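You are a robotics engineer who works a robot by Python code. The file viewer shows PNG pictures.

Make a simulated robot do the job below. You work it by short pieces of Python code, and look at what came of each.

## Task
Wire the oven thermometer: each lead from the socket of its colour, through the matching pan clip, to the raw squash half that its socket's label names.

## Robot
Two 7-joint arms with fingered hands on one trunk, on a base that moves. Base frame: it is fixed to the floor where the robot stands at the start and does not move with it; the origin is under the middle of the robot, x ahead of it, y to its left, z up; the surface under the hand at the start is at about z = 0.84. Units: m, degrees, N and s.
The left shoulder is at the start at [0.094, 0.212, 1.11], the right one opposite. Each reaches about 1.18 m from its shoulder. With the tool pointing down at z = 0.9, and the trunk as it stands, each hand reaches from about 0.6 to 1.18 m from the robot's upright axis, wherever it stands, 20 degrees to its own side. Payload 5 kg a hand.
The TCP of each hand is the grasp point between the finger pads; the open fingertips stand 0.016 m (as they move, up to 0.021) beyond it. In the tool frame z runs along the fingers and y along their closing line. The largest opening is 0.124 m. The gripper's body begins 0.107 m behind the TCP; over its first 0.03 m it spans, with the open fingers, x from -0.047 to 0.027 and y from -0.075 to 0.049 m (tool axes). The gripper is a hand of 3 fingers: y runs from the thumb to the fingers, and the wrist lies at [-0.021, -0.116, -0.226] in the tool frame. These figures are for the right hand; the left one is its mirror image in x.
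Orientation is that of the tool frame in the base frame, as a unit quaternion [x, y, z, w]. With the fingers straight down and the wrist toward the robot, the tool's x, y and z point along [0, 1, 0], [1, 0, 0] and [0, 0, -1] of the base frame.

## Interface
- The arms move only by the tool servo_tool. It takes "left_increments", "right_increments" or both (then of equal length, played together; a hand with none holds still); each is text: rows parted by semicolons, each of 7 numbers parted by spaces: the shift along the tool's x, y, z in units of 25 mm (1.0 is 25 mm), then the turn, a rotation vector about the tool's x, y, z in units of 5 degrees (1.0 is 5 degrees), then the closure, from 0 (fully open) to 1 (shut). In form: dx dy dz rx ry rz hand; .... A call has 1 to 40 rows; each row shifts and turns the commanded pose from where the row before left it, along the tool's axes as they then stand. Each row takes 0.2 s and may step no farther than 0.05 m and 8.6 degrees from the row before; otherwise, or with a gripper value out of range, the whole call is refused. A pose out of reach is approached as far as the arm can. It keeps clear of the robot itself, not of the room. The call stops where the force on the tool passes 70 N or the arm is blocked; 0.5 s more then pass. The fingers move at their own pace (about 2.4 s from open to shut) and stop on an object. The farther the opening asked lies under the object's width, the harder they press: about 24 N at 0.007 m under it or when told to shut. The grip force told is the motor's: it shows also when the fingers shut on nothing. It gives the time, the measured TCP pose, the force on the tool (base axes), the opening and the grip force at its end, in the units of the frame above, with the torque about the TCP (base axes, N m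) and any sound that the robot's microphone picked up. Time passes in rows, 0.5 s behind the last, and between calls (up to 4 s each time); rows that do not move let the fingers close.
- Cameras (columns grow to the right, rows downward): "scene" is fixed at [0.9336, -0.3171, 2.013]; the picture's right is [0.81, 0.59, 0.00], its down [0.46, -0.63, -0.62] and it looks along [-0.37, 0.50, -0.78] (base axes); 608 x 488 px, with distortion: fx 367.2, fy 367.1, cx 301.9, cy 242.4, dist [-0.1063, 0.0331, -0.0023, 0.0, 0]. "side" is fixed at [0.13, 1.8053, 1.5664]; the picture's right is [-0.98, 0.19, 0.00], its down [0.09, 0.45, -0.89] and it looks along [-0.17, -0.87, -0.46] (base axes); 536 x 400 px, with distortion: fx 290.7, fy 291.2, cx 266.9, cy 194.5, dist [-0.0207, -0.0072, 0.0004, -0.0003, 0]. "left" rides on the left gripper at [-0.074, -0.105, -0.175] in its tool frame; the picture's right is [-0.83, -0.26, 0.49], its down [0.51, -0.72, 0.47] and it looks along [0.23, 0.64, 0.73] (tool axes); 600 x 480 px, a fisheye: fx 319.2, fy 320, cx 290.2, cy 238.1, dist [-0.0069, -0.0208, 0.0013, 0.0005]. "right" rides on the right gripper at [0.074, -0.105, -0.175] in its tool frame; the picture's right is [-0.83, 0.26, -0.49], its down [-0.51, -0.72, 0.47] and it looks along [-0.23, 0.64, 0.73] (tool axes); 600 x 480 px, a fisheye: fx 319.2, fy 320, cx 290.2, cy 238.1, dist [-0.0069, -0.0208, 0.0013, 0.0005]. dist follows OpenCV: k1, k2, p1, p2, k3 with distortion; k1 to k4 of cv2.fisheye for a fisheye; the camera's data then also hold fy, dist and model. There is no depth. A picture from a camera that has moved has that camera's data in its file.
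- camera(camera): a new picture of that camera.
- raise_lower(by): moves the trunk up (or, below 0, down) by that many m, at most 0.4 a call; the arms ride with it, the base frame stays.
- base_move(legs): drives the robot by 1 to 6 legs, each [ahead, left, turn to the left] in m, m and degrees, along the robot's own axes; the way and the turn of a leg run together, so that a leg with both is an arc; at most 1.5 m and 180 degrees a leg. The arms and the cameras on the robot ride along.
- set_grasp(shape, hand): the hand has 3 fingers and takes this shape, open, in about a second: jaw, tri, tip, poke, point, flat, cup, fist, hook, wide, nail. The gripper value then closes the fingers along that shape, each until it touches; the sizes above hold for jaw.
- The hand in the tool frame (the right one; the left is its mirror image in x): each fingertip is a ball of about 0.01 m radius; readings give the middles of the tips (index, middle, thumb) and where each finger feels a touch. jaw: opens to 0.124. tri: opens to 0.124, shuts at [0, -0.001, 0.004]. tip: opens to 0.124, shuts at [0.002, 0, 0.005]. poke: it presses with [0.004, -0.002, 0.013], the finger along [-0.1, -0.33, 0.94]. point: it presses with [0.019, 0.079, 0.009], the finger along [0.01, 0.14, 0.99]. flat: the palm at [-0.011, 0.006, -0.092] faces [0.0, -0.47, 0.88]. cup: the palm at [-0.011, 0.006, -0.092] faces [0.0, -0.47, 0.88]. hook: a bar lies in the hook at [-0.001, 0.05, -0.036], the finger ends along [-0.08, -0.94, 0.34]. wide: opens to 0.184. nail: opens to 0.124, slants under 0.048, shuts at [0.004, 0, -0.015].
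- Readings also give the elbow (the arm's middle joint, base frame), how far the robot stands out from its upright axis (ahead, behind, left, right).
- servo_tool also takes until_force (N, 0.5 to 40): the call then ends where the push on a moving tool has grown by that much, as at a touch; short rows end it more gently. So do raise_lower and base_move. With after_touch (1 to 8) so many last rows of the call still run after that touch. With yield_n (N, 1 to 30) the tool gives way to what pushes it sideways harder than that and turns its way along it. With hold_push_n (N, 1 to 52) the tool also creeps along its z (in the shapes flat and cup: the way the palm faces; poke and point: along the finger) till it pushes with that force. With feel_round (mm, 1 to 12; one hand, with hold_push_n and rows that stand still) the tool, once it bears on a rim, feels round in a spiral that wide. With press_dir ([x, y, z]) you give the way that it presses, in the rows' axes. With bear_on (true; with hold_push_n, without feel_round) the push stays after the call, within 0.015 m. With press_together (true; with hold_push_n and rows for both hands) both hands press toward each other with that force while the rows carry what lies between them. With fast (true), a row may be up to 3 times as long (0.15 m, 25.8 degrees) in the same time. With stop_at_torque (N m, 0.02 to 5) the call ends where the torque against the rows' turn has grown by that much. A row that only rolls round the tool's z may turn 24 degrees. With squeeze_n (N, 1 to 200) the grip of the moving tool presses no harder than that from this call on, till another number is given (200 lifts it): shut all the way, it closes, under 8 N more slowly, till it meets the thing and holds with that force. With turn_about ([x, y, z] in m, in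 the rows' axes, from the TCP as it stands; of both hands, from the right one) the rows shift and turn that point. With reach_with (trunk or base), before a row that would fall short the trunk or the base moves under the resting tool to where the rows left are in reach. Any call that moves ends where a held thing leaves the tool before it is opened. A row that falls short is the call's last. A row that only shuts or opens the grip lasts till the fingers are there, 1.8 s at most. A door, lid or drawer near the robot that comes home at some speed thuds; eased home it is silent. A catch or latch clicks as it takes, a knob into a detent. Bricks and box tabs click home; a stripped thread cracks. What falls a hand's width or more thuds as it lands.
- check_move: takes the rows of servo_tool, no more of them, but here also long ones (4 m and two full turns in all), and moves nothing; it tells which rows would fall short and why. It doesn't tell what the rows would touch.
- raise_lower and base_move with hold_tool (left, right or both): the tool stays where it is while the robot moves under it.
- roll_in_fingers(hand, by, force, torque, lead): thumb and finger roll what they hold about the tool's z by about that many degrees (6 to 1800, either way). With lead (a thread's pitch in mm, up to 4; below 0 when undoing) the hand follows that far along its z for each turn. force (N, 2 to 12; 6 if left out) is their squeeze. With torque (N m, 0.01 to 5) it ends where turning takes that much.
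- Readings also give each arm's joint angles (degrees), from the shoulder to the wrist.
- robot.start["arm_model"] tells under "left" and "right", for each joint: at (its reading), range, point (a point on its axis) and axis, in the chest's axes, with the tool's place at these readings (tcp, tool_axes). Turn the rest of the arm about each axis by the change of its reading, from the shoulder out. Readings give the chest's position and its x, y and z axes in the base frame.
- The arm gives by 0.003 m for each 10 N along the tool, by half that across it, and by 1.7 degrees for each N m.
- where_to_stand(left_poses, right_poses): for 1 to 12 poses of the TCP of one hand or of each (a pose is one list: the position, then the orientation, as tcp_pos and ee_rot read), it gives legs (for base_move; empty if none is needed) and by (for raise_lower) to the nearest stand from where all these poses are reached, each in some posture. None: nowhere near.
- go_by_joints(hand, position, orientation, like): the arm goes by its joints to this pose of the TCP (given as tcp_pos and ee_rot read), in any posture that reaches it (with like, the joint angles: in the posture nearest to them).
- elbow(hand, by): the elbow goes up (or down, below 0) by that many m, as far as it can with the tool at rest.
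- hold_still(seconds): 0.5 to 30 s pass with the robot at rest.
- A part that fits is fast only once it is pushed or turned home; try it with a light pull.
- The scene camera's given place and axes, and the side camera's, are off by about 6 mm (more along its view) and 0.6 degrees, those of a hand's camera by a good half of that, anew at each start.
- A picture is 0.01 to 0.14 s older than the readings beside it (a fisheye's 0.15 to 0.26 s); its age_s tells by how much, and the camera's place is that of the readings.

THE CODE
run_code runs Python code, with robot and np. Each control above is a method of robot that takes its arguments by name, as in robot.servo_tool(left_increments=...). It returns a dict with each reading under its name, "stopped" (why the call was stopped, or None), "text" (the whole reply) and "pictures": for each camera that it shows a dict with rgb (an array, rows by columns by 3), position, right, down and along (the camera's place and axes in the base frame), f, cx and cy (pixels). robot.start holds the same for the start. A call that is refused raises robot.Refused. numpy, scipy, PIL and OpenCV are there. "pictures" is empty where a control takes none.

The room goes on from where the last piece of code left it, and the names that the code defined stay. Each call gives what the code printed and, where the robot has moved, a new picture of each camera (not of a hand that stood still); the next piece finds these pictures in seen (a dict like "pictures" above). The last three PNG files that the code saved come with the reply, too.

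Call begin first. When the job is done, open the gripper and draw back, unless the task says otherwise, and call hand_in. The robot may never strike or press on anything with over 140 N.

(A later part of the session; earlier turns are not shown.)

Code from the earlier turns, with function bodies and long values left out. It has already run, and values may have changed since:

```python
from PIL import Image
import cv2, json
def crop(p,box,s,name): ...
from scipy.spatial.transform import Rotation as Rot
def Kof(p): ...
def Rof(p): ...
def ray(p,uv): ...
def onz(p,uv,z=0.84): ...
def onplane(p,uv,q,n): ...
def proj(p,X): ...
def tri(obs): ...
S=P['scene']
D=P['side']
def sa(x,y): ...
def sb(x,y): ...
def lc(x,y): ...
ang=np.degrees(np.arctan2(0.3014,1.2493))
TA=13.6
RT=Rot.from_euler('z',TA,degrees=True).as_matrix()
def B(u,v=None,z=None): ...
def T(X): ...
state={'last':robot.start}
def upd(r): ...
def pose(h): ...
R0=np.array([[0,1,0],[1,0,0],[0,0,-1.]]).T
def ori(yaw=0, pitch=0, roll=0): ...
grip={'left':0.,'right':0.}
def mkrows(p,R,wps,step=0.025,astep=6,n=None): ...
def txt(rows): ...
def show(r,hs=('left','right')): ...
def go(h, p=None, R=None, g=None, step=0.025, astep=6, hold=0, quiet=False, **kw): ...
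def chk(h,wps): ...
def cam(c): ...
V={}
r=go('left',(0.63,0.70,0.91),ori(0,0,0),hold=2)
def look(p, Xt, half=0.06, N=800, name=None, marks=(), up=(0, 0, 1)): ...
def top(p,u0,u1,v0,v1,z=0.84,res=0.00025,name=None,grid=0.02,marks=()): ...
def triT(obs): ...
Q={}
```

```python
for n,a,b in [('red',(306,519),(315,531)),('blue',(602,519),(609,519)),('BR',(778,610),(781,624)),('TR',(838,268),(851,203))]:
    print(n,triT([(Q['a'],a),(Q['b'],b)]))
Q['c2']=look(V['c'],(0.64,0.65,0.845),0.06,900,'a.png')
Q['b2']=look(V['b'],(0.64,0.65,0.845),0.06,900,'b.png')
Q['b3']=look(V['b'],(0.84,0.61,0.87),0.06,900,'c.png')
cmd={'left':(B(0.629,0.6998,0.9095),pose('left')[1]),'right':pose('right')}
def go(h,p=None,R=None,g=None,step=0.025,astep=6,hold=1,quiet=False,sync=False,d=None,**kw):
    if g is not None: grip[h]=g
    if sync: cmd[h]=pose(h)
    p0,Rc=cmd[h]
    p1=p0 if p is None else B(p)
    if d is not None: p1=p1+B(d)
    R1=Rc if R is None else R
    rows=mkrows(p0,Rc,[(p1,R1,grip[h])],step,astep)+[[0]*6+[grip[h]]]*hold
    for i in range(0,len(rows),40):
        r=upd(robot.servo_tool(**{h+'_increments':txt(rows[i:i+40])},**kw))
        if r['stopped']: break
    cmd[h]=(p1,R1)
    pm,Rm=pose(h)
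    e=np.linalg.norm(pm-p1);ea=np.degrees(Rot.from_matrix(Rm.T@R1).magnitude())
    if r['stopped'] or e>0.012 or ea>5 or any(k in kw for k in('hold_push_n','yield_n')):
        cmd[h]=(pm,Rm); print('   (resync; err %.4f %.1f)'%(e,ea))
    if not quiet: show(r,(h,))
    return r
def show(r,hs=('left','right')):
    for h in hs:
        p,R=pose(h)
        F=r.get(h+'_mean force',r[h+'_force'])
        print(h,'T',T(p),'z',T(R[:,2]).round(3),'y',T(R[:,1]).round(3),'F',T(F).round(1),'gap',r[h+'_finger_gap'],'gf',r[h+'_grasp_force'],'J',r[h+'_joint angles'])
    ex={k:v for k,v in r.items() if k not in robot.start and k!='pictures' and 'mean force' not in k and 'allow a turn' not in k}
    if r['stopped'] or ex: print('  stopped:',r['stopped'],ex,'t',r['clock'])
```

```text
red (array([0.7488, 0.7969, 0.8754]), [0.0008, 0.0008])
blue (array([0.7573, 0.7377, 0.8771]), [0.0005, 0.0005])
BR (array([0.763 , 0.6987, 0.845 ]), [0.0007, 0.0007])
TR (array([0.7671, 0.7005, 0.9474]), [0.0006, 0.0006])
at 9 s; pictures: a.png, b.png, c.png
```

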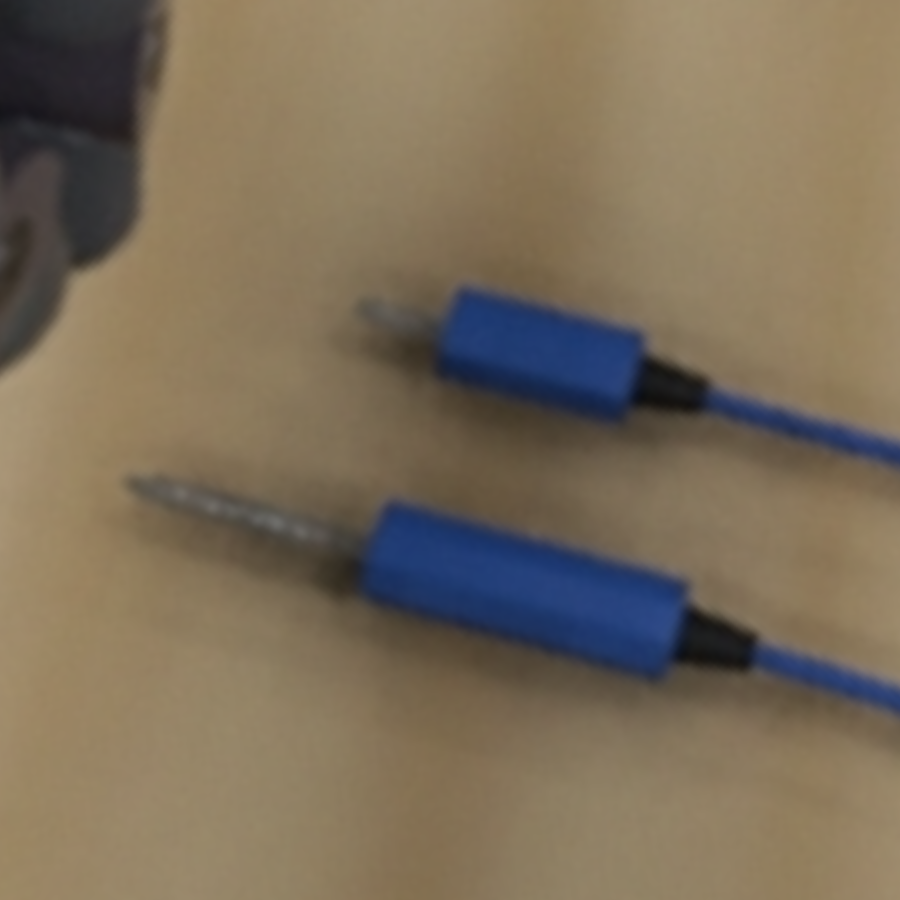

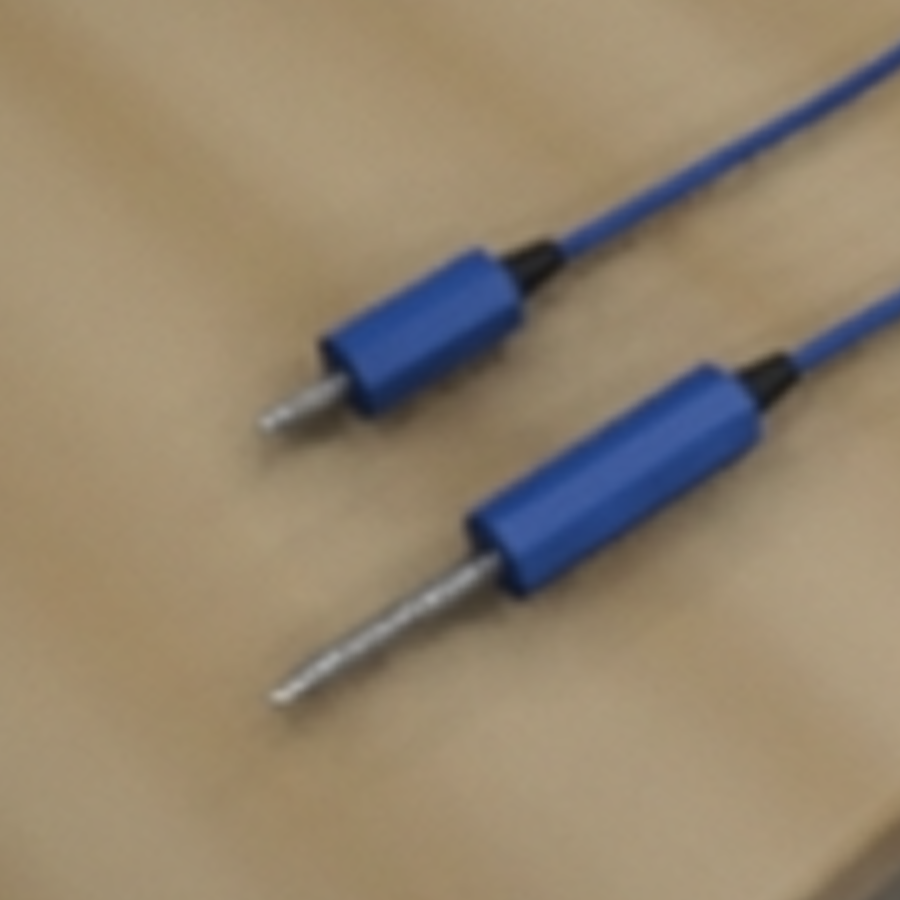

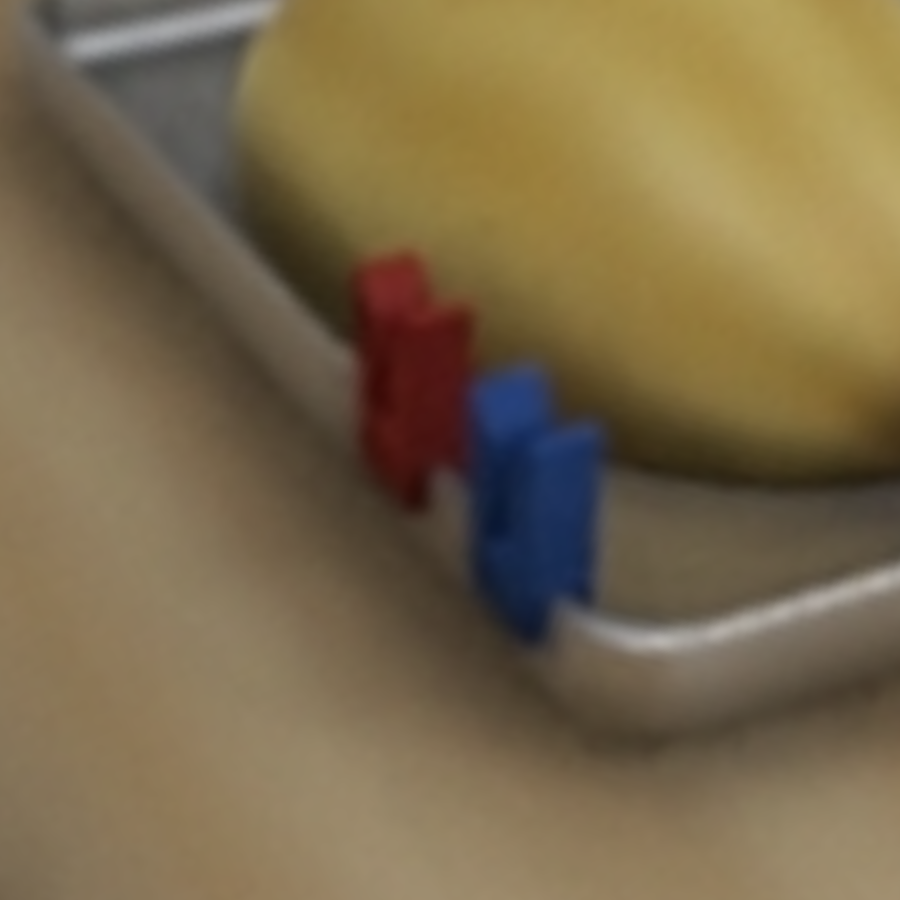

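```python
r=go('left',(0.63,0.62,1.05),ori(0,0,0),g=0.8)
r=upd(robot.raise_lower(by=0.14)); print(r['text'])
cmd['left']=pose('left');cmd['right']=pose('right')
```

```text
left T [0.63   0.6209 1.05  ] z [ 0.003 -0.    -1.   ] y [ 1.    -0.009  0.003] F [-0.8 -0.  -0.3] gap 0.0258 gf 0.0 J [9.6, 67.5, 70.4, 105.6, 73.8, -98.3, 3.6]
clock: 13.4
left_tcp_pos: [0.4663, 0.7502, 1.1894]
left_ee_rot: [0.622, 0.783, 0.001, 0.002]
left_force: [0.1, -0.6, 0.1]
left_torque: [0.01, 0.01, 0.01]
left_finger_gap: 0.0258
left_grasp_force: 0.0
left_shape: tip
left_fingertips: [[-0.0011, 0.0211, 0.0054], [0.0125, -0.0044, -0.0571], [0.0002, -0.0232, 0.0042]]
left_joint angles: [20.9, 66.0, 57.0, 103.8, 67.4, -104.3, 1.8]
left_elbow: [0.0737, 0.6602, 1.0773]
right_tcp_pos: [0.6932, 0.0338, 1.3314]
right_ee_rot: [0.708, 0.707, 0.001, -0.001]
right_force: [-0.9, 1.0, -0.6]
right_torque: [0.02, -0.02, -0.01]
right_finger_gap: 0.1238
right_grasp_force: 0.1
right_shape: jaw
right_fingertips: [[0.0081, 0.0711, 0.004], [-0.016, 0.0723, 0.005], [0.0004, -0.0721, 0.0025]]
right_joint angles: [121.6, 20.0, -55.6, 101.9, 62.4, -115.1, 66.4]
right_elbow: [0.5267, -0.3475, 1.3042]
trunk travel left (down, up): [-0.44, 0.123]
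robot x, y, heading: [-0.0005, 0.0001, -0.1]
stands out: [0.789, 0.26, 0.821, 0.434]
chest position: [0.0538, -0.0003, 1.2527]
chest axes: [[0.8927, -0.0001, -0.4506], [0.0, 1.0, -0.0001], [0.4506, 0.0001, 0.8927]]
at 13 s; pictures: scene, right, left, side
```

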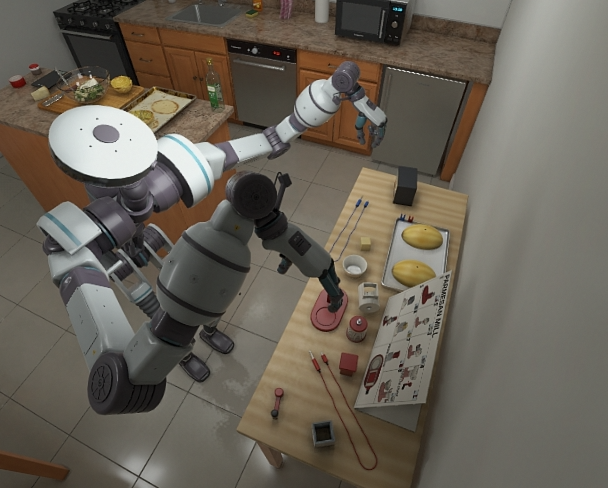

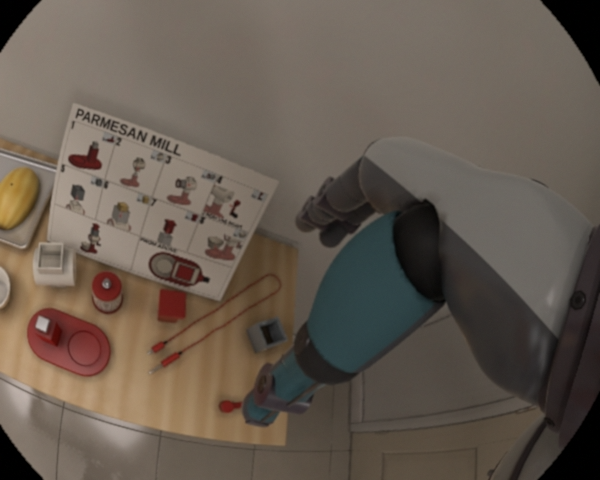

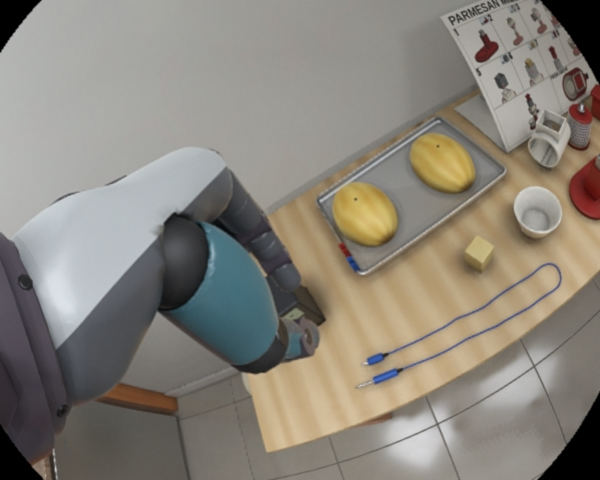

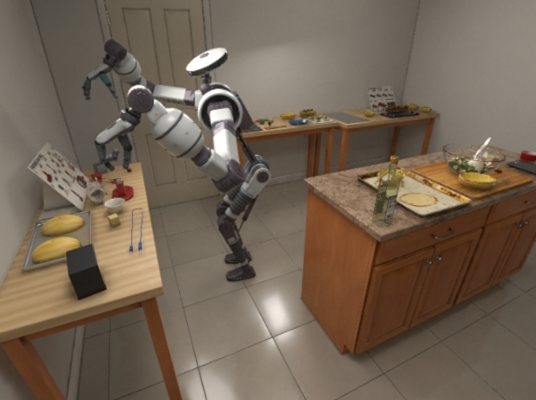

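```python
V['d']=seen['left']; V['r0']=seen['right']
def resync():
    cmd['left']=pose('left');cmd['right']=pose('right')
a=B(0.16,0.10,0)
r=upd(robot.base_move(legs=[[float(a[0]),float(a[1]),13.7],[0,0.35,0]])); print(r['text']); resync()
x,y,hd=r['robot x, y, heading'];print(T([x,y,0]),hd-TA)
```

```text
clock: 18.7
left_tcp_pos: [0.3041, 1.3259, 1.19]
left_ee_rot: [0.522, 0.853, 0.001, 0.0]
left_force: [-0.8, 0.7, 0.0]
left_torque: [0.02, 0.01, 0.0]
left_finger_gap: 0.0258
left_grasp_force: 0.0
left_shape: tip
left_fingertips: [[-0.0011, 0.0211, 0.0054], [0.0125, -0.0044, -0.0571], [0.0002, -0.0232, 0.0042]]
left_joint angles: [20.8, 66.3, 56.9, 103.7, 67.4, -104.4, 1.9]
left_elbow: [-0.0586, 1.1454, 1.079]
right_tcp_pos: [0.6971, 0.6847, 1.3331]
right_ee_rot: [0.616, 0.788, 0.001, -0.001]
right_force: [-0.7, 0.3, 0.6]
right_torque: [-0.01, 0.02, 0.0]
right_finger_gap: 0.1238
right_grasp_force: 0.0
right_shape: jaw
right_fingertips: [[0.0081, 0.0711, 0.004], [-0.016, 0.0723, 0.005], [0.0004, -0.0721, 0.0025]]
right_joint angles: [121.7, 20.0, -55.6, 101.8, 62.4, -115.1, 66.4]
right_elbow: [0.6292, 0.2776, 1.3034]
trunk travel left (down, up): [-0.439, 0.125]
robot x, y, heading: [0.0332, 0.4862, 13.8]
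stands out: [0.789, 0.26, 0.82, 0.435]
chest position: [0.0844, 0.4969, 1.2539]
chest axes: [[0.8665, 0.216, -0.4501], [-0.2415, 0.9704, 0.0009], [0.4369, 0.1079, 0.893]]
[0.1466 0.4648 0.    ] 0.20000000000000107
at 19 s; pictures: scene, right, left, side
```

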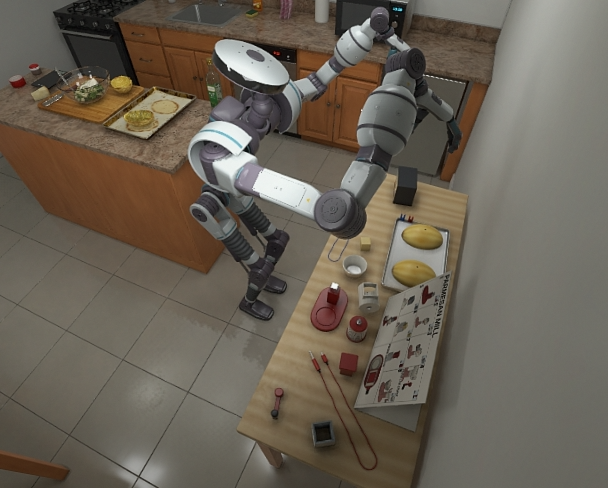

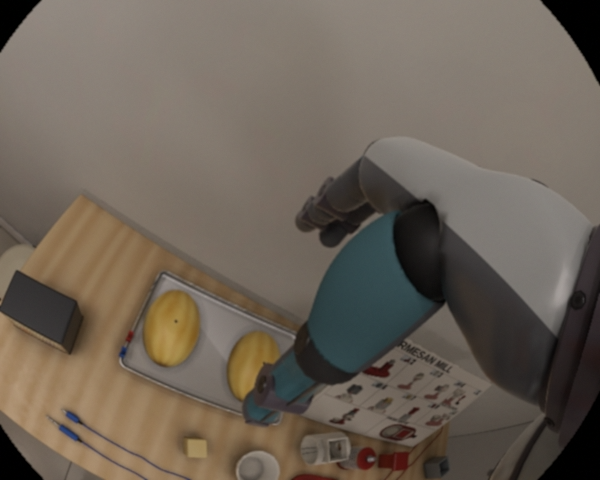

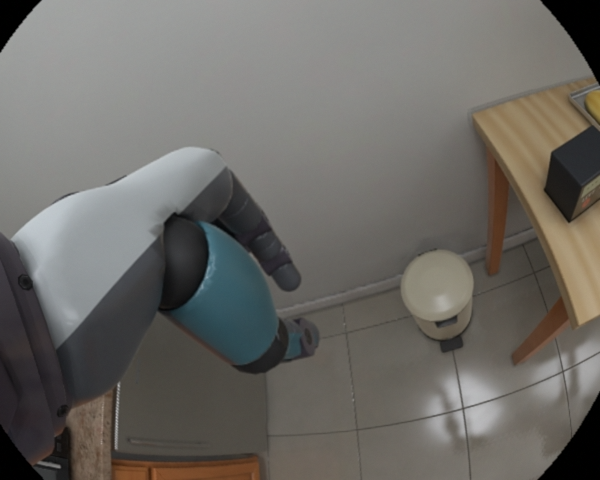

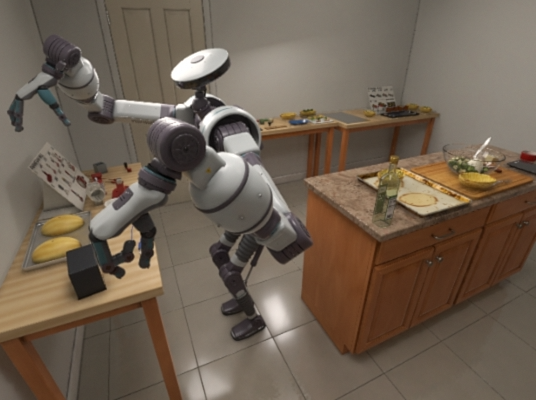

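```python
AM=robot.start['arm_model']
def chest():
    r=state['last'];return np.array(r['chest position']),np.array(r['chest axes']).T
def fk(h,q,ch=None):
    m=AM[h];cp,cR=ch or chest()
    R=np.eye(3);t=np.zeros(3);pts=[]
    for i in range(7):
        a=np.array(m['axis'][i]);a/=np.linalg.norm(a);c=np.array(m['point'][i])
        pts.append(cp+cR@(R@c+t))
        Ri=Rot.from_rotvec(a*np.radians(q[i]-m['at'][i])).as_matrix()
        t=R@(c-Ri@c)+t;R=R@Ri
    return cp+cR@(R@np.array(m['tcp'])+t),cR@R@np.array(m['tool_axes']).T,np.array(pts)
from scipy.optimize import least_squares
def ik(h,p,R,q0=None,ch=None,w=0.0003):
    m=AM[h];rg=np.array(m['range']);q0=np.clip(np.array(q0 if q0 is not None else state['last'][h+'_joint angles'],float),rg[:,0]+1,rg[:,1]-1)
    def f(q):
        pp,RR,_=fk(h,q,ch);return np.r_[(pp-B(p))*10,Rot.from_matrix(RR.T@R).as_rotvec()*2,(q-q0)*w*.1]
    s=least_squares(f,q0,bounds=(rg[:,0],rg[:,1]),max_nfev=60)
    e=f(s.x);return s.x,np.linalg.norm(e[:3])/10,np.degrees(np.linalg.norm(e[3:6])/2)
for h in('left','right'):
    p,R,pts=fk(h,state['last'][h+'_joint angles']);print(p-pose(h)[0],np.array([T(x) for x in pts]))
chk('left',[((0.80,0.90,1.12),ori(-45)),((0.92,0.72,1.05),ori(-90)),((0.92,0.72,0.95),ori(-90))])
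chk('right',[((0.84,0.48,1.15),ori(45)),((0.91,0.52,1.0),ori(90))])
for h,p,R in [('left',(0.92,0.72,0.95),ori(-90)),('right',(0.91,0.52,1.0),ori(90)),('right',(0.654,0.64,0.85),ori(0,0,35)),('right',(0.73,0.735,0.876),ori(-82,0,35)),('left',(0.654,0.64,0.85),ori(0,0,35)),('left',(0.73,0.735,0.876),ori(-82,0,35)),('left',(0.73,0.735,0.876),ori(98,0,-35)),('right',(0.73,0.735,0.876),ori(98,0,-35))]:
    q,e,ea=ik(h,p,R);print(h,p,q.round(0),round(e,4),round(ea,1),'elbow',T(fk(h,q)[2][3]).round(2),'wrist',T(fk(h,q)[2][5]).round(2))
```

```text
[-0.0001 -0.0004  0.0011] [[0.2159 0.5911 1.245 ]
 [0.2153 0.6749 1.2451]
 [0.2085 0.8064 1.1878]
 [0.2149 1.1252 1.0796]
 [0.3052 1.1762 1.1821]
 [0.4895 1.2103 1.4166]
 [0.5217 1.2181 1.3727]]
[ 0.0003 -0.0005 -0.0002] [[0.2176 0.3352 1.2448]
 [0.2181 0.2515 1.2447]
 [0.3528 0.2033 1.2563]
 [0.6752 0.1186 1.3045]
 [0.7142 0.2296 1.3906]
 [0.7233 0.4784 1.5585]
 [0.7564 0.4787 1.5146]]
every row is in reach
left fingertips at the last pose, as now bent (base frame): [[0.727, 0.895, 0.946], [0.736, 0.924, 1.007], [0.719, 0.939, 0.946]]
every row is in reach
right fingertips at the last pose, as now bent (base frame): [[0.736, 0.787, 0.996], [0.761, 0.793, 0.995], [0.779, 0.65, 0.998]]
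left (0.92, 0.72, 0.95) [  76.   33.  -25.   81.   82. -102.  -61.] 0.0 0.0 elbow [0.54 0.93 1.  ] wrist [0.94 0.84 1.18]
right (0.91, 0.52, 1.0) [ 96.  24. -60.  85.  90. -78. -36.] 0.0 0.0 elbow [0.65 0.09 1.1 ] wrist [0.93 0.4  1.23]
right (0.654, 0.64, 0.85) [ 67.  27. -75. 130.  10. -76. 101.] 0.0 0.0 elbow [0.51 0.06 0.91] wrist [0.54 0.49 1.02]
right (0.73, 0.735, 0.876) [  43.  -23.  -56.   93.  -56. -115.  123.] 0.0077 5.0 elbow [0.35 0.47 0.84] wrist [0.56 0.81 1.04]
left (0.654, 0.64, 0.85) [  35.   19.  -37.  137.  -30. -115.   10.] 0.0 0.0 elbow [0.31 0.81 0.8 ] wrist [0.54 0.53 1.05]
left (0.73, 0.735, 0.876) [ 24.  42.   2. 130.  63. -71. -66.] 0.0 0.0 elbow [0.23 0.99 0.89] wrist [0.6  0.83 1.07]
left (0.73, 0.735, 0.876) [  30.    8.  -16.  132.  -43. -113.  101.] 0.0 0.0 elbow [0.28 0.73 0.77] wrist [0.6  0.6  1.05]
right (0.73, 0.735, 0.876) [ 98.  15. -93. 112.  35. -53.   0.] 0.0 0.0 elbow [0.66 0.16 1.09] wrist [0.64 0.6  1.07]
at 19 s; pictures: scene, side
```

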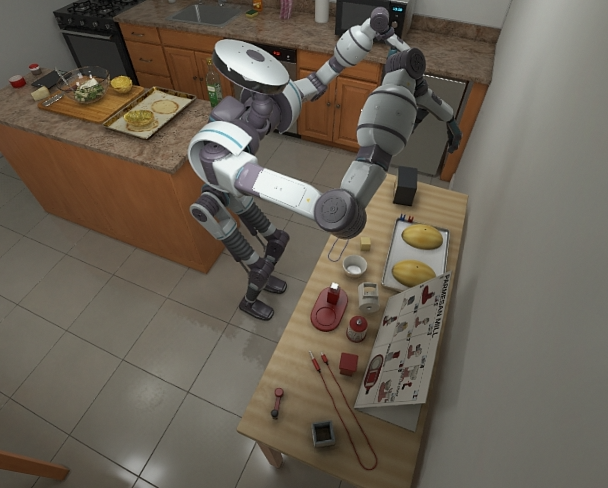

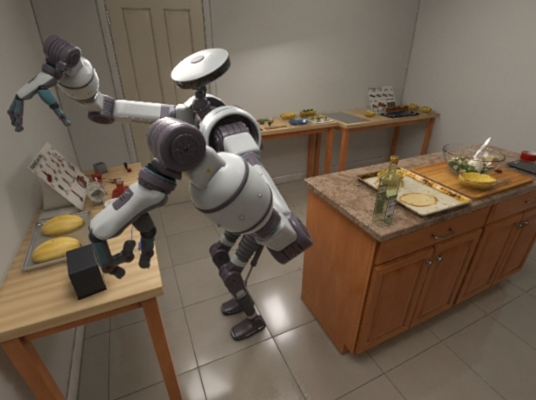

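```python
r=upd(robot.set_grasp(shape='tip',hand='right'))
go('right',(0.80,0.36,1.22),ori(30),g=0.8)
go('left',(0.80,0.90,1.12),ori(-45),g=0.9)
go('left',(0.92,0.72,1.05),ori(-90),hold=2);V['e']=cam('left')
go('left',(0.93,0.70,0.94),ori(-90),hold=2);V['f']=cam('left')
Q['f']=look(V['f'],(0.84,0.61,0.875),0.045,900,'a.png')
Q['f2']=look(V['e'],(0.92,0.47,0.90),0.16,900,'b.png')
print(T(state['last']['left_elbow']),T(state['last']['right_elbow']))
```

```text
right T [0.7997 0.362  1.2197] z [ 0.002 -0.004 -1.   ] y [ 0.868  0.496 -0.   ] F [-0.2  0.3  0.7] gap 0.0239 gf 0.0 J [111.9, 47.4, -56.8, 118.7, 77.4, -89.1, 37.9]
left T [0.8013 0.8993 1.1201] z [-0.001 -0.002 -1.   ] y [ 0.707 -0.708  0.001] F [-0.4  0.1 -0.4] gap 0.0119 gf 0.1 J [3.3, 109.5, 21.9, 104.8, 125.6, -50.0, -31.9]
left T [0.9191 0.7218 1.0527] z [-0.002 -0.002 -1.   ] y [ 0.005 -1.     0.002] F [-0.2 -0.  -0. ] gap 0.0119 gf 0.0 J [-40.2, 132.7, 57.6, 81.6, 144.4, -63.8, -74.6]
left T [0.9293 0.6993 0.94  ] z [-0.002 -0.002 -1.   ] y [ 0.005 -1.     0.002] F [ 0.2  0.  -0.4] gap 0.0119 gf 0.0 J [-49.6, 135.5, 57.8, 79.6, 143.5, -56.4, -78.6]
[0.5698 0.9919 1.3057] [ 0.567  -0.0748  1.2329]
at 31 s; pictures: scene, right, left, side, a.png, b.png
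```

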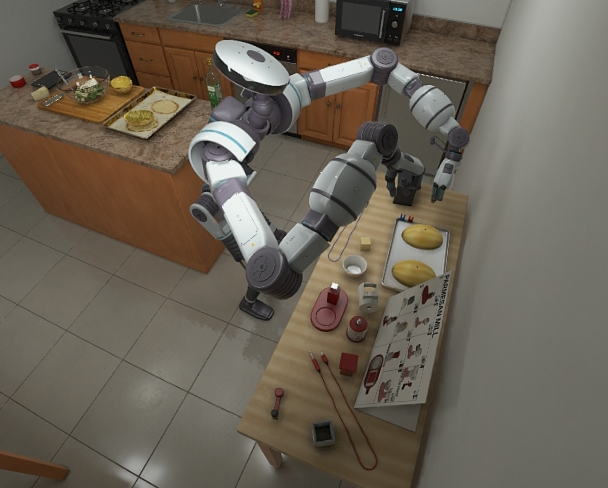

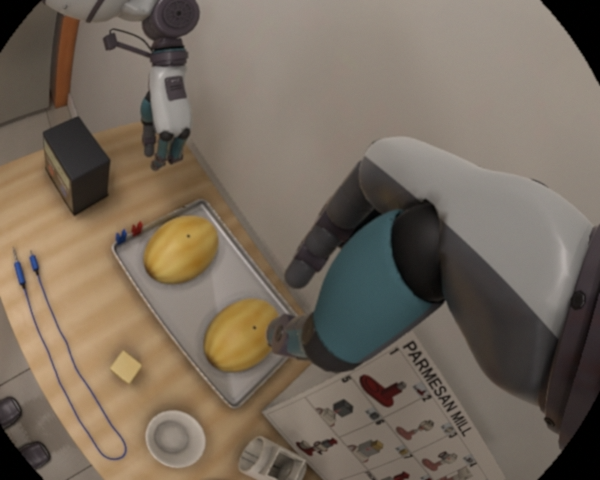

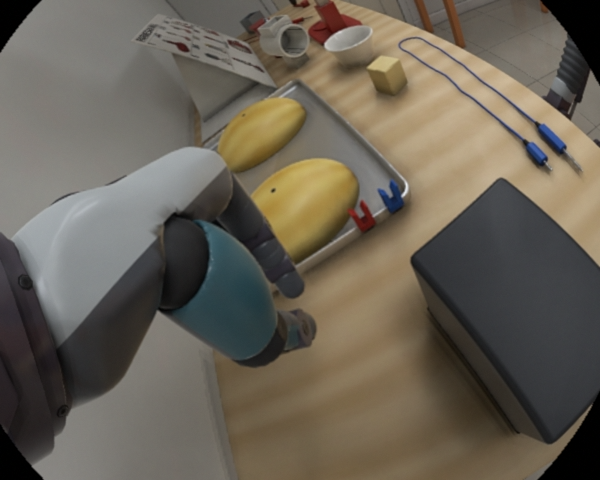

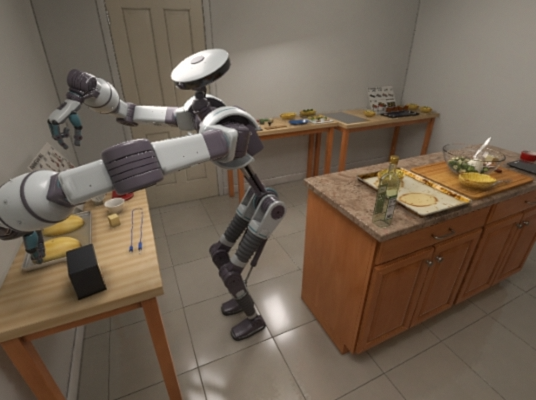

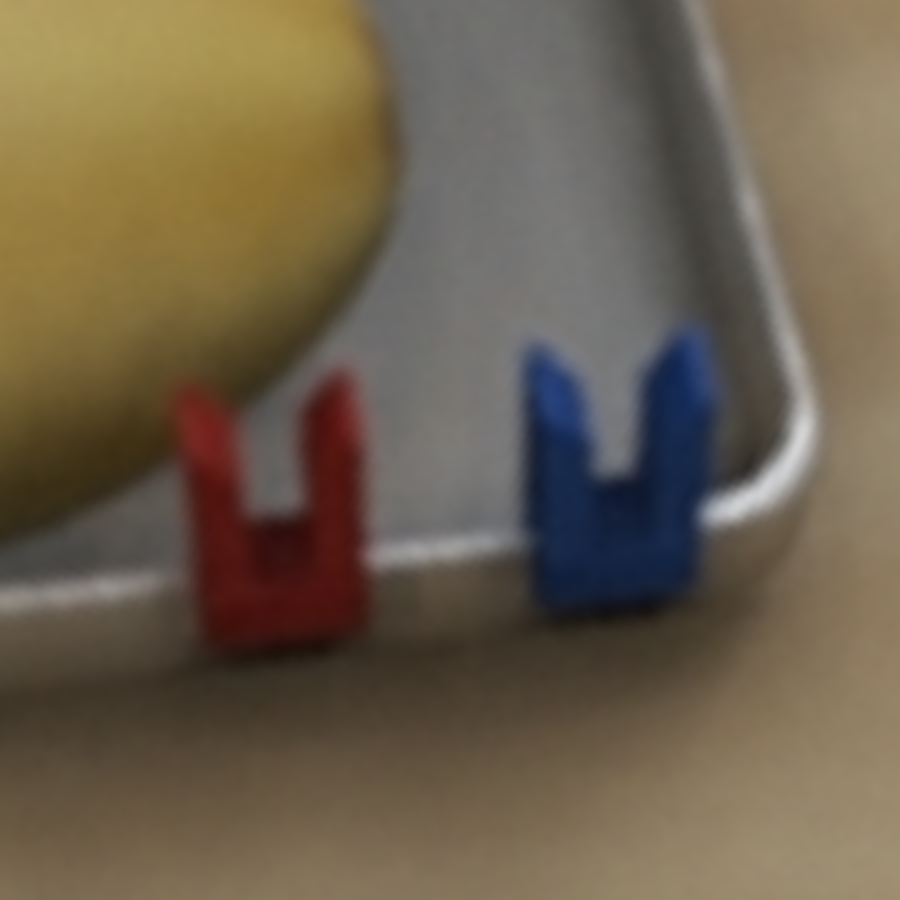

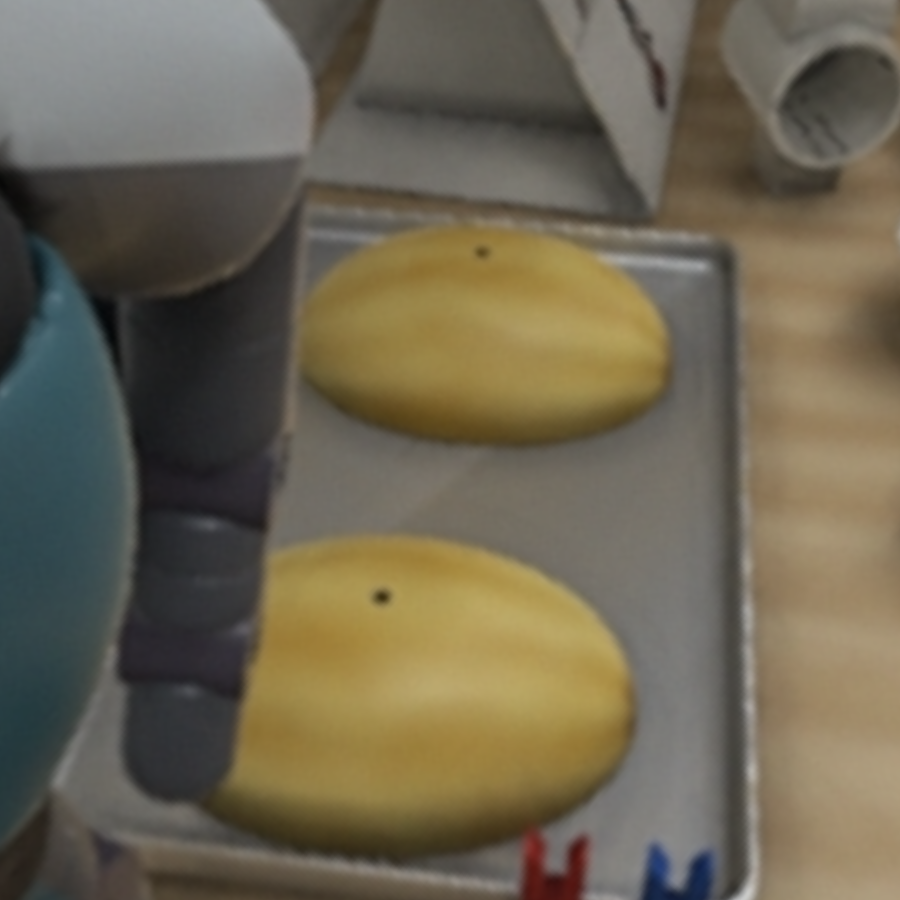

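```python
import pickle
V['r1']=seen['right']
def snap(h,k):
    V[k]=cam(h);V[k]['hand']=h;V[k]['pose']=pose(h);return V[k]
for k in 'abcdef': V[k]['hand']='left'
for k in ['r0','r1']: V[k]['hand']='right'
LV=[((0.93,0.72,1.03),ori(-90)),((0.93,0.64,1.03),ori(-50)),((0.86,0.62,1.0),ori(-10)),((0.78,0.66,1.02),ori(10,10)),((0.68,0.80,1.02),ori(20,15)),((0.66,0.85,0.93),ori(0,25)),((0.66,0.90,0.92),ori(-30,15)),((0.66,0.84,0.93),ori(25,5))]
chk('left',LV)
for i,(p,R) in enumerate(LV):
    go('left',p,R,hold=3);snap('left','L%d'%i);print('   elbow',T(state['last']['left_elbow']))
def sheet(ks,name,cols=4):
    ims=[V[k]['rgb'] for k in ks]
    while len(ims)%cols: ims.append(np.zeros_like(ims[0]))
    Image.fromarray(np.vstack([np.hstack(ims[i:i+cols]) for i in range(0,len(ims),cols)])).save(name)
sheet(['L%d'%i for i in range(8)],'a.png',3)
```

```text
left hand would fall short: row 9, 10, 11, 12 (row 9: joint 4 at its end (1 is at the shoulder); short by 0.082 m and 6.0 degrees; another posture of the arm reaches the last pose; with reach_with the robot looks for a place from which the rows are in reach)
left fingertips at the last pose, as now bent (base frame): [[0.459, 0.983, 0.925], [0.429, 0.979, 0.986], [0.432, 0.964, 0.925]]
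left T [0.9297 0.7205 1.0286] z [-0.002 -0.002 -1.   ] y [ 0.005 -1.     0.002] F [-0.1  0.2  0.3] gap 0.0119 gf 0.0 J [-43.2, 133.6, 58.9, 79.6, 143.8, -63.3, -75.7]
   elbow [0.55   1.0031 1.3443]
left T [0.9293 0.6426 1.0289] z [-0.005 -0.003 -1.   ] y [ 0.643 -0.766 -0.001] F [0.1 0.1 0. ] gap 0.0119 gf 0.0 J [-29.8, 137.9, 42.9, 97.5, 125.9, -29.8, -19.3]
   elbow [0.5357 0.9811 1.4245]
left T [0.8602 0.6212 1.0007] z [ 0.004 -0.009 -1.   ] y [ 0.984 -0.177  0.005] F [-0.7  0.3 -0.1] gap 0.0119 gf 0.1 J [-28.0, 137.6, 42.2, 118.1, 61.5, -42.5, 78.6]
   elbow [0.5281 0.9853 1.4402]
left T [0.7825 0.6613 1.0218] z [ 0.174  0.029 -0.984] y [0.97  0.168 0.177] F [-0.6  0.5  0.2] gap 0.0119 gf 0.1 J [-25.5, 130.9, 42.5, 136.1, 43.4, -67.6, 108.7]
   elbow [0.4901 1.0244 1.4302]
   (resync; err 0.0814 5.5)
left T [0.7291 0.7352 1.0217] z [ 0.206  0.055 -0.977] y [0.943 0.257 0.213] F [-0.1  0.8 -1. ] gap 0.0119 gf 0.1 J [-19.6, 117.9, 36.3, 143.9, 38.2, -73.2, 106.4]
  stopped: None {'left hand out of reach, approached as far as the arm can': 'row 4 (row 4: joint 4 at its end (1 is at the shoulder); short by 0.009 m and 1.0 degrees)'} t 39.6
   elbow [0.4103 1.0895 1.3902]
   (resync; err 0.1571 19.8)
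left T [0.7291 0.7403 1.0188] z [ 0.205  0.056 -0.977] y [0.943 0.257 0.212] F [-0.1 -0.8  0.3] gap 0.0119 gf 0.3 J [-19.7, 117.7, 36.1, 143.8, 37.9, -73.0, 106.2]
  stopped: None {'left hand out of reach, approached as far as the arm can': 'row 1 (row 1: joint 4 at its end (1 is at the shoulder); short by 0.021 m and 3.0 degrees)'} t 40.1
   elbow [0.4071 1.0936 1.3889]
   (resync; err 0.1933 42.7)
left T [0.7279 0.746  1.015 ] z [ 0.207  0.047 -0.977] y [0.954 0.214 0.213] F [0.3 0.5 0.5] gap 0.0119 gf 0.1 J [-18.7, 114.7, 34.3, 143.8, 36.1, -70.3, 102.4]
  stopped: None {'left hand out of reach, approached as far as the arm can': 'row 1 (row 1: joint 4 at its end (1 is at the shoulder); short by 0.011 m and 3.0 degrees)'} t 40.9
   elbow [0.3881 1.1064 1.3761]
   (resync; err 0.1293 13.2)
left T [0.7222 0.7558 1.0059] z [ 0.2    0.048 -0.979] y [0.951 0.232 0.206] F [-0.8  0.6 -0.4] gap 0.0119 gf 0.0 J [-18.9, 113.5, 33.3, 144.0, 35.5, -70.6, 102.4]
  stopped: None {'left hand out of reach, approached as far as the arm can': 'row 1 (row 1: joint 4 at its end (1 is at the shoulder); short by 0.013 m and 1.0 degrees)'} t 41.5
   elbow [0.3819 1.1067 1.3679]
at 42 s; pictures: scene, left, side, a.png
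```

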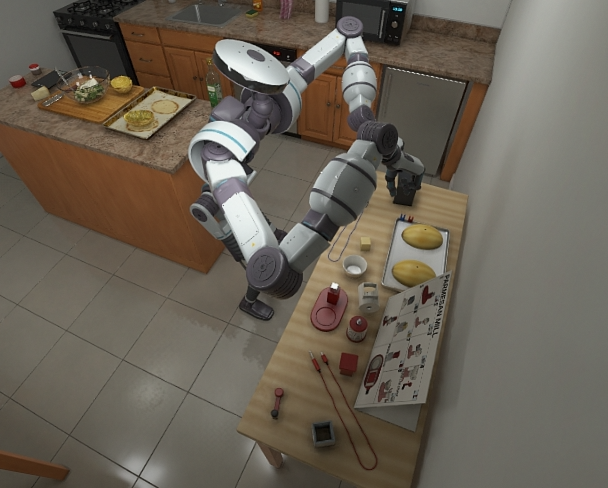

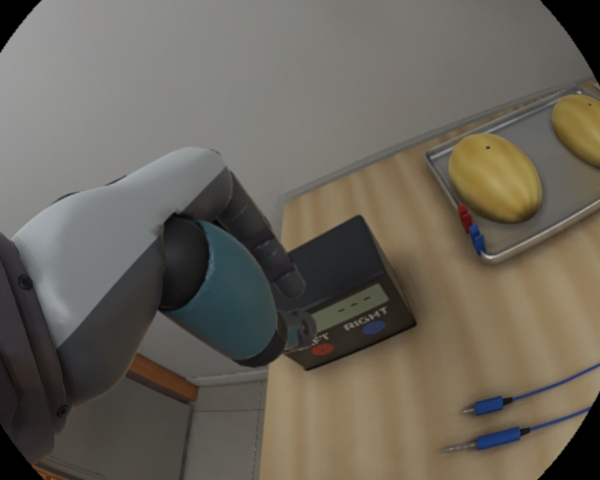

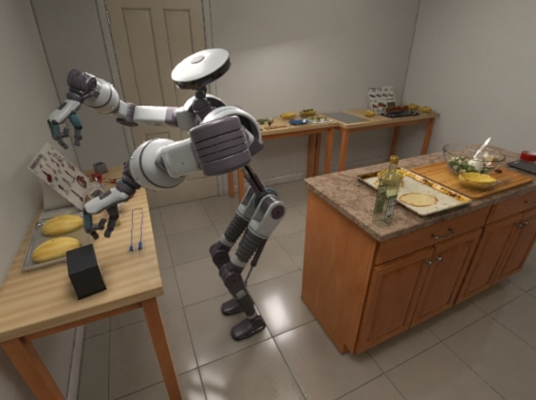

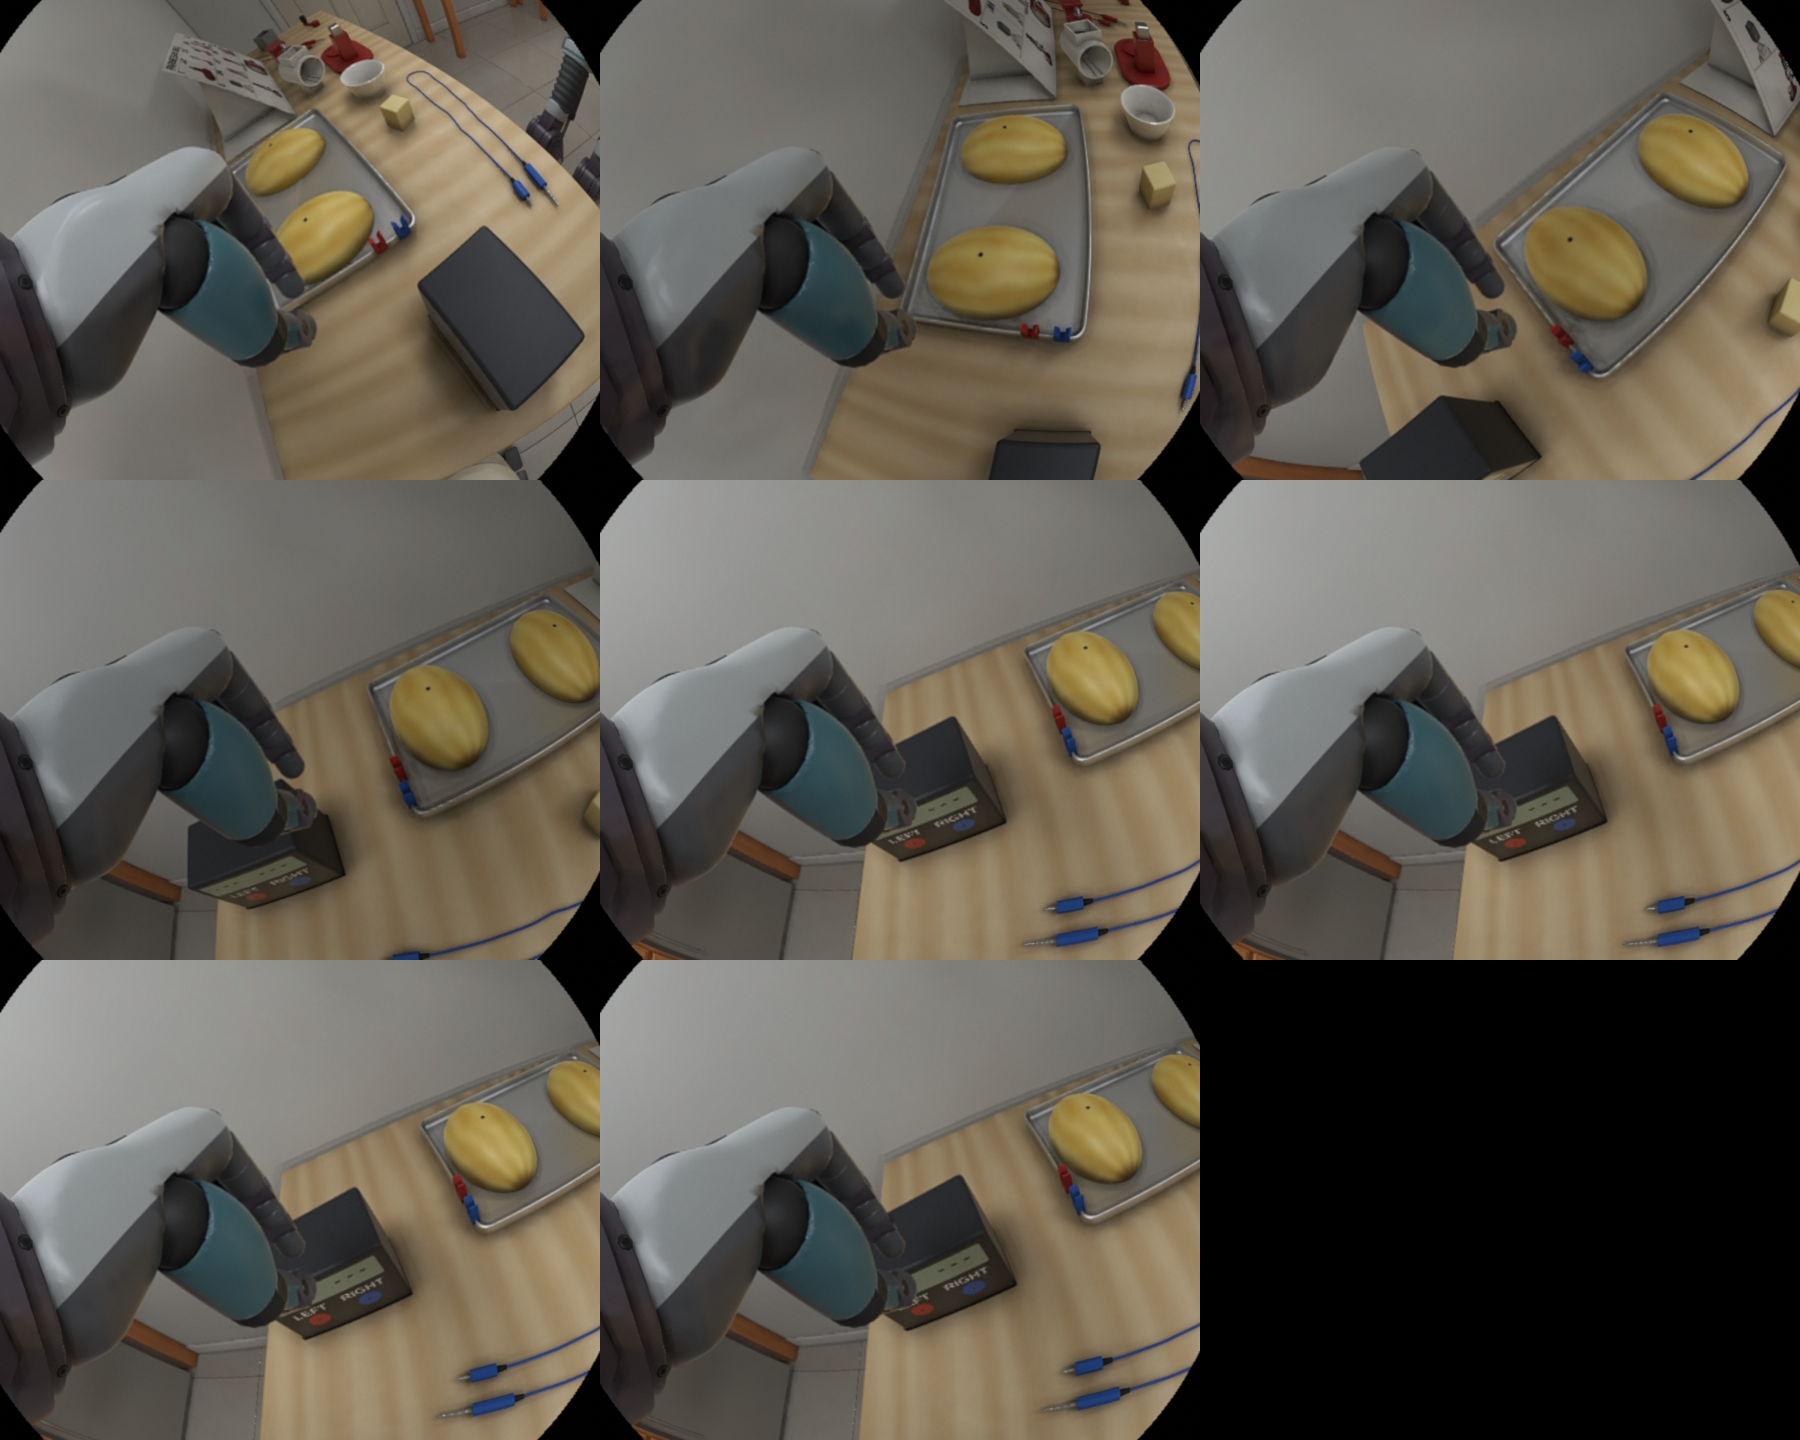

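```python
class Abort(Exception): pass
def go(h,p=None,R=None,g=None,step=0.025,astep=6,hold=1,quiet=False,sync=False,d=None,check=True,**kw):
    if g is not None: grip[h]=g
    if sync: cmd[h]=pose(h)
    p0,Rc=cmd[h]
    p1=p0 if p is None else B(p)
    if d is not None: p1=p1+B(d)
    R1=Rc if R is None else R
    if check and (np.linalg.norm(p1-p0)>0.02 or Rot.from_matrix(Rc.T@R1).magnitude()>0.08):
        c=robot.check_move(**{h+'_increments':txt(mkrows(p0,Rc,[(p1,R1,grip[h])],0.04,8))})
        if 'every row is in reach' not in c['text']: raise Abort(c['text'])
    rows=mkrows(p0,Rc,[(p1,R1,grip[h])],step,astep)+[[0]*6+[grip[h]]]*hold
    short=False
    for i in range(0,len(rows),40):
        r=upd(robot.servo_tool(**{h+'_increments':txt(rows[i:i+40])},**kw))
        short=any('out of reach' in k for k in r)
        if r['stopped'] or short: break
    cmd[h]=(p1,R1)
    pm,Rm=pose(h)
    e=np.linalg.norm(pm-p1);ea=np.degrees(Rot.from_matrix(Rm.T@R1).magnitude())
    if r['stopped'] or short or e>0.012 or ea>5 or any(k in kw for k in('hold_push_n','yield_n')):
        cmd[h]=(pm,Rm); print('   (resync; err %.4f %.1f)'%(e,ea))
    if not quiet or r['stopped'] or short: show(r,(h,))
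    if short or (r['stopped'] and not any(k in kw for k in('until_force','hold_push_n'))): raise Abort('stopped/short')
    return r
def show(r,hs=('left','right')):
    for h in hs:
        p,R=pose(h)
        F=r.get(h+'_mean force',r[h+'_force'])
        print(h,'T',T(p),'z',T(R[:,2]).round(3),'y',T(R[:,1]).round(3),'F',T(F).round(1),'gap',r[h+'_finger_gap'],'gf',r[h+'_grasp_force'],'J',np.round(r[h+'_joint angles']).astype(int),'el',T(r[h+'_elbow']).round(2))
    ex={k:v for k,v in r.items() if k not in robot.start and k!='pictures' and 'mean force' not in k and 'allow a turn' not in k}
    if r['stopped'] or ex: print('  stopped:',r['stopped'],ex,'t',r['clock'])
go('left',(0.76,0.92,1.05),ori(-30,5),hold=3);snap('left','L8')
go('left',(0.72,0.93,0.96),ori(-45,10),hold=3);snap('left','L9')
go('left',(0.72,0.93,0.96),ori(-10,5),hold=3);snap('left','L10')
go('left',(0.72,1.02,1.08),ori(-45,0),hold=1)
RV=[((0.86,0.40,1.05),ori(30)),((0.92,0.48,1.0),ori(80)),((0.93,0.56,0.99),ori(110)),((0.80,0.58,1.0),ori(50,10)),((0.77,0.61,0.95),ori(70,15))]
for i,(p,R) in enumerate(RV):
    go('right',p,R,g=0.9,hold=3);snap('right','R%d'%i)
sheet(['L8','L9','L10']+['R%d'%i for i in range(5)],'a.png',3)
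```

```text
left T [0.7608 0.9194 1.0499] z [ 0.072 -0.045 -0.996] y [ 0.865 -0.495  0.085] F [-0.3  0.1  0.1] gap 0.0119 gf 0.0 J [  3  88  28 116  94 -53  -7] el [0.24 1.15 1.23]
left T [0.7223 0.9294 0.9591] z [ 0.116 -0.127 -0.985] y [ 0.697 -0.696  0.172] F [-0.1 -0.2 -0.3] gap 0.0119 gf 0.2 J [  0  76  26 113 104 -53 -36] el [0.2  1.15 1.14]
left T [0.7208 0.9303 0.9598] z [ 0.086 -0.018 -0.996] y [ 0.98  -0.179  0.088] F [0.3 0.2 0.1] gap 0.0119 gf 0.0 J [ -5  75  30 125  65 -55  21] el [0.18 1.15 1.14]
left T [0.7221 1.0211 1.0796] z [-0.001 -0.004 -1.   ] y [ 0.705 -0.709  0.003] F [0.  0.6 0.6] gap 0.0119 gf 0.0 J [  2  84  37 103 109 -72 -36] el [0.23 1.15 1.21]
right T [0.8582 0.3999 1.0499] z [ 0.002 -0.001 -1.   ] y [0.867 0.498 0.001] F [-0.   0.2 -0.6] gap 0.0144 gf 0.1 J [100  44 -65 115  62 -77  37] el [ 0.57 -0.05  1.15]
right T [0.919  0.4823 1.0001] z [-0.002 -0.002 -1.   ] y [ 0.176  0.984 -0.002] F [ 0.2  0.2 -0.4] gap 0.0144 gf 0.1 J [ 98  30 -65  88  90 -72 -28] el [0.63 0.04 1.12]
right T [0.9296 0.5614 0.9899] z [ 0.  0. -1.] y [-0.342  0.94   0.   ] F [-0.3 -0.3 -0.3] gap 0.0145 gf 0.0 J [101  16 -65  69 100 -84 -60] el [0.67 0.16 1.13]
right T [0.7998 0.5805 1.001 ] z [ 0.111  0.131 -0.985] y [0.632 0.755 0.172] F [-0.2 -0.2  0.3] gap 0.0145 gf 0.0 J [ 92  31 -67 118  51 -67  32] el [0.62 0.04 1.08]
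right T [0.7693 0.6103 0.9508] z [ 0.091  0.24  -0.967] y [0.329 0.909 0.256] F [-0.2  0.4  0.1] gap 0.0145 gf 0.0 J [ 88  32 -70 115  63 -51   8] el [0.6  0.03 1.05]
at 60 s; pictures: scene, right, left, side, a.png
```

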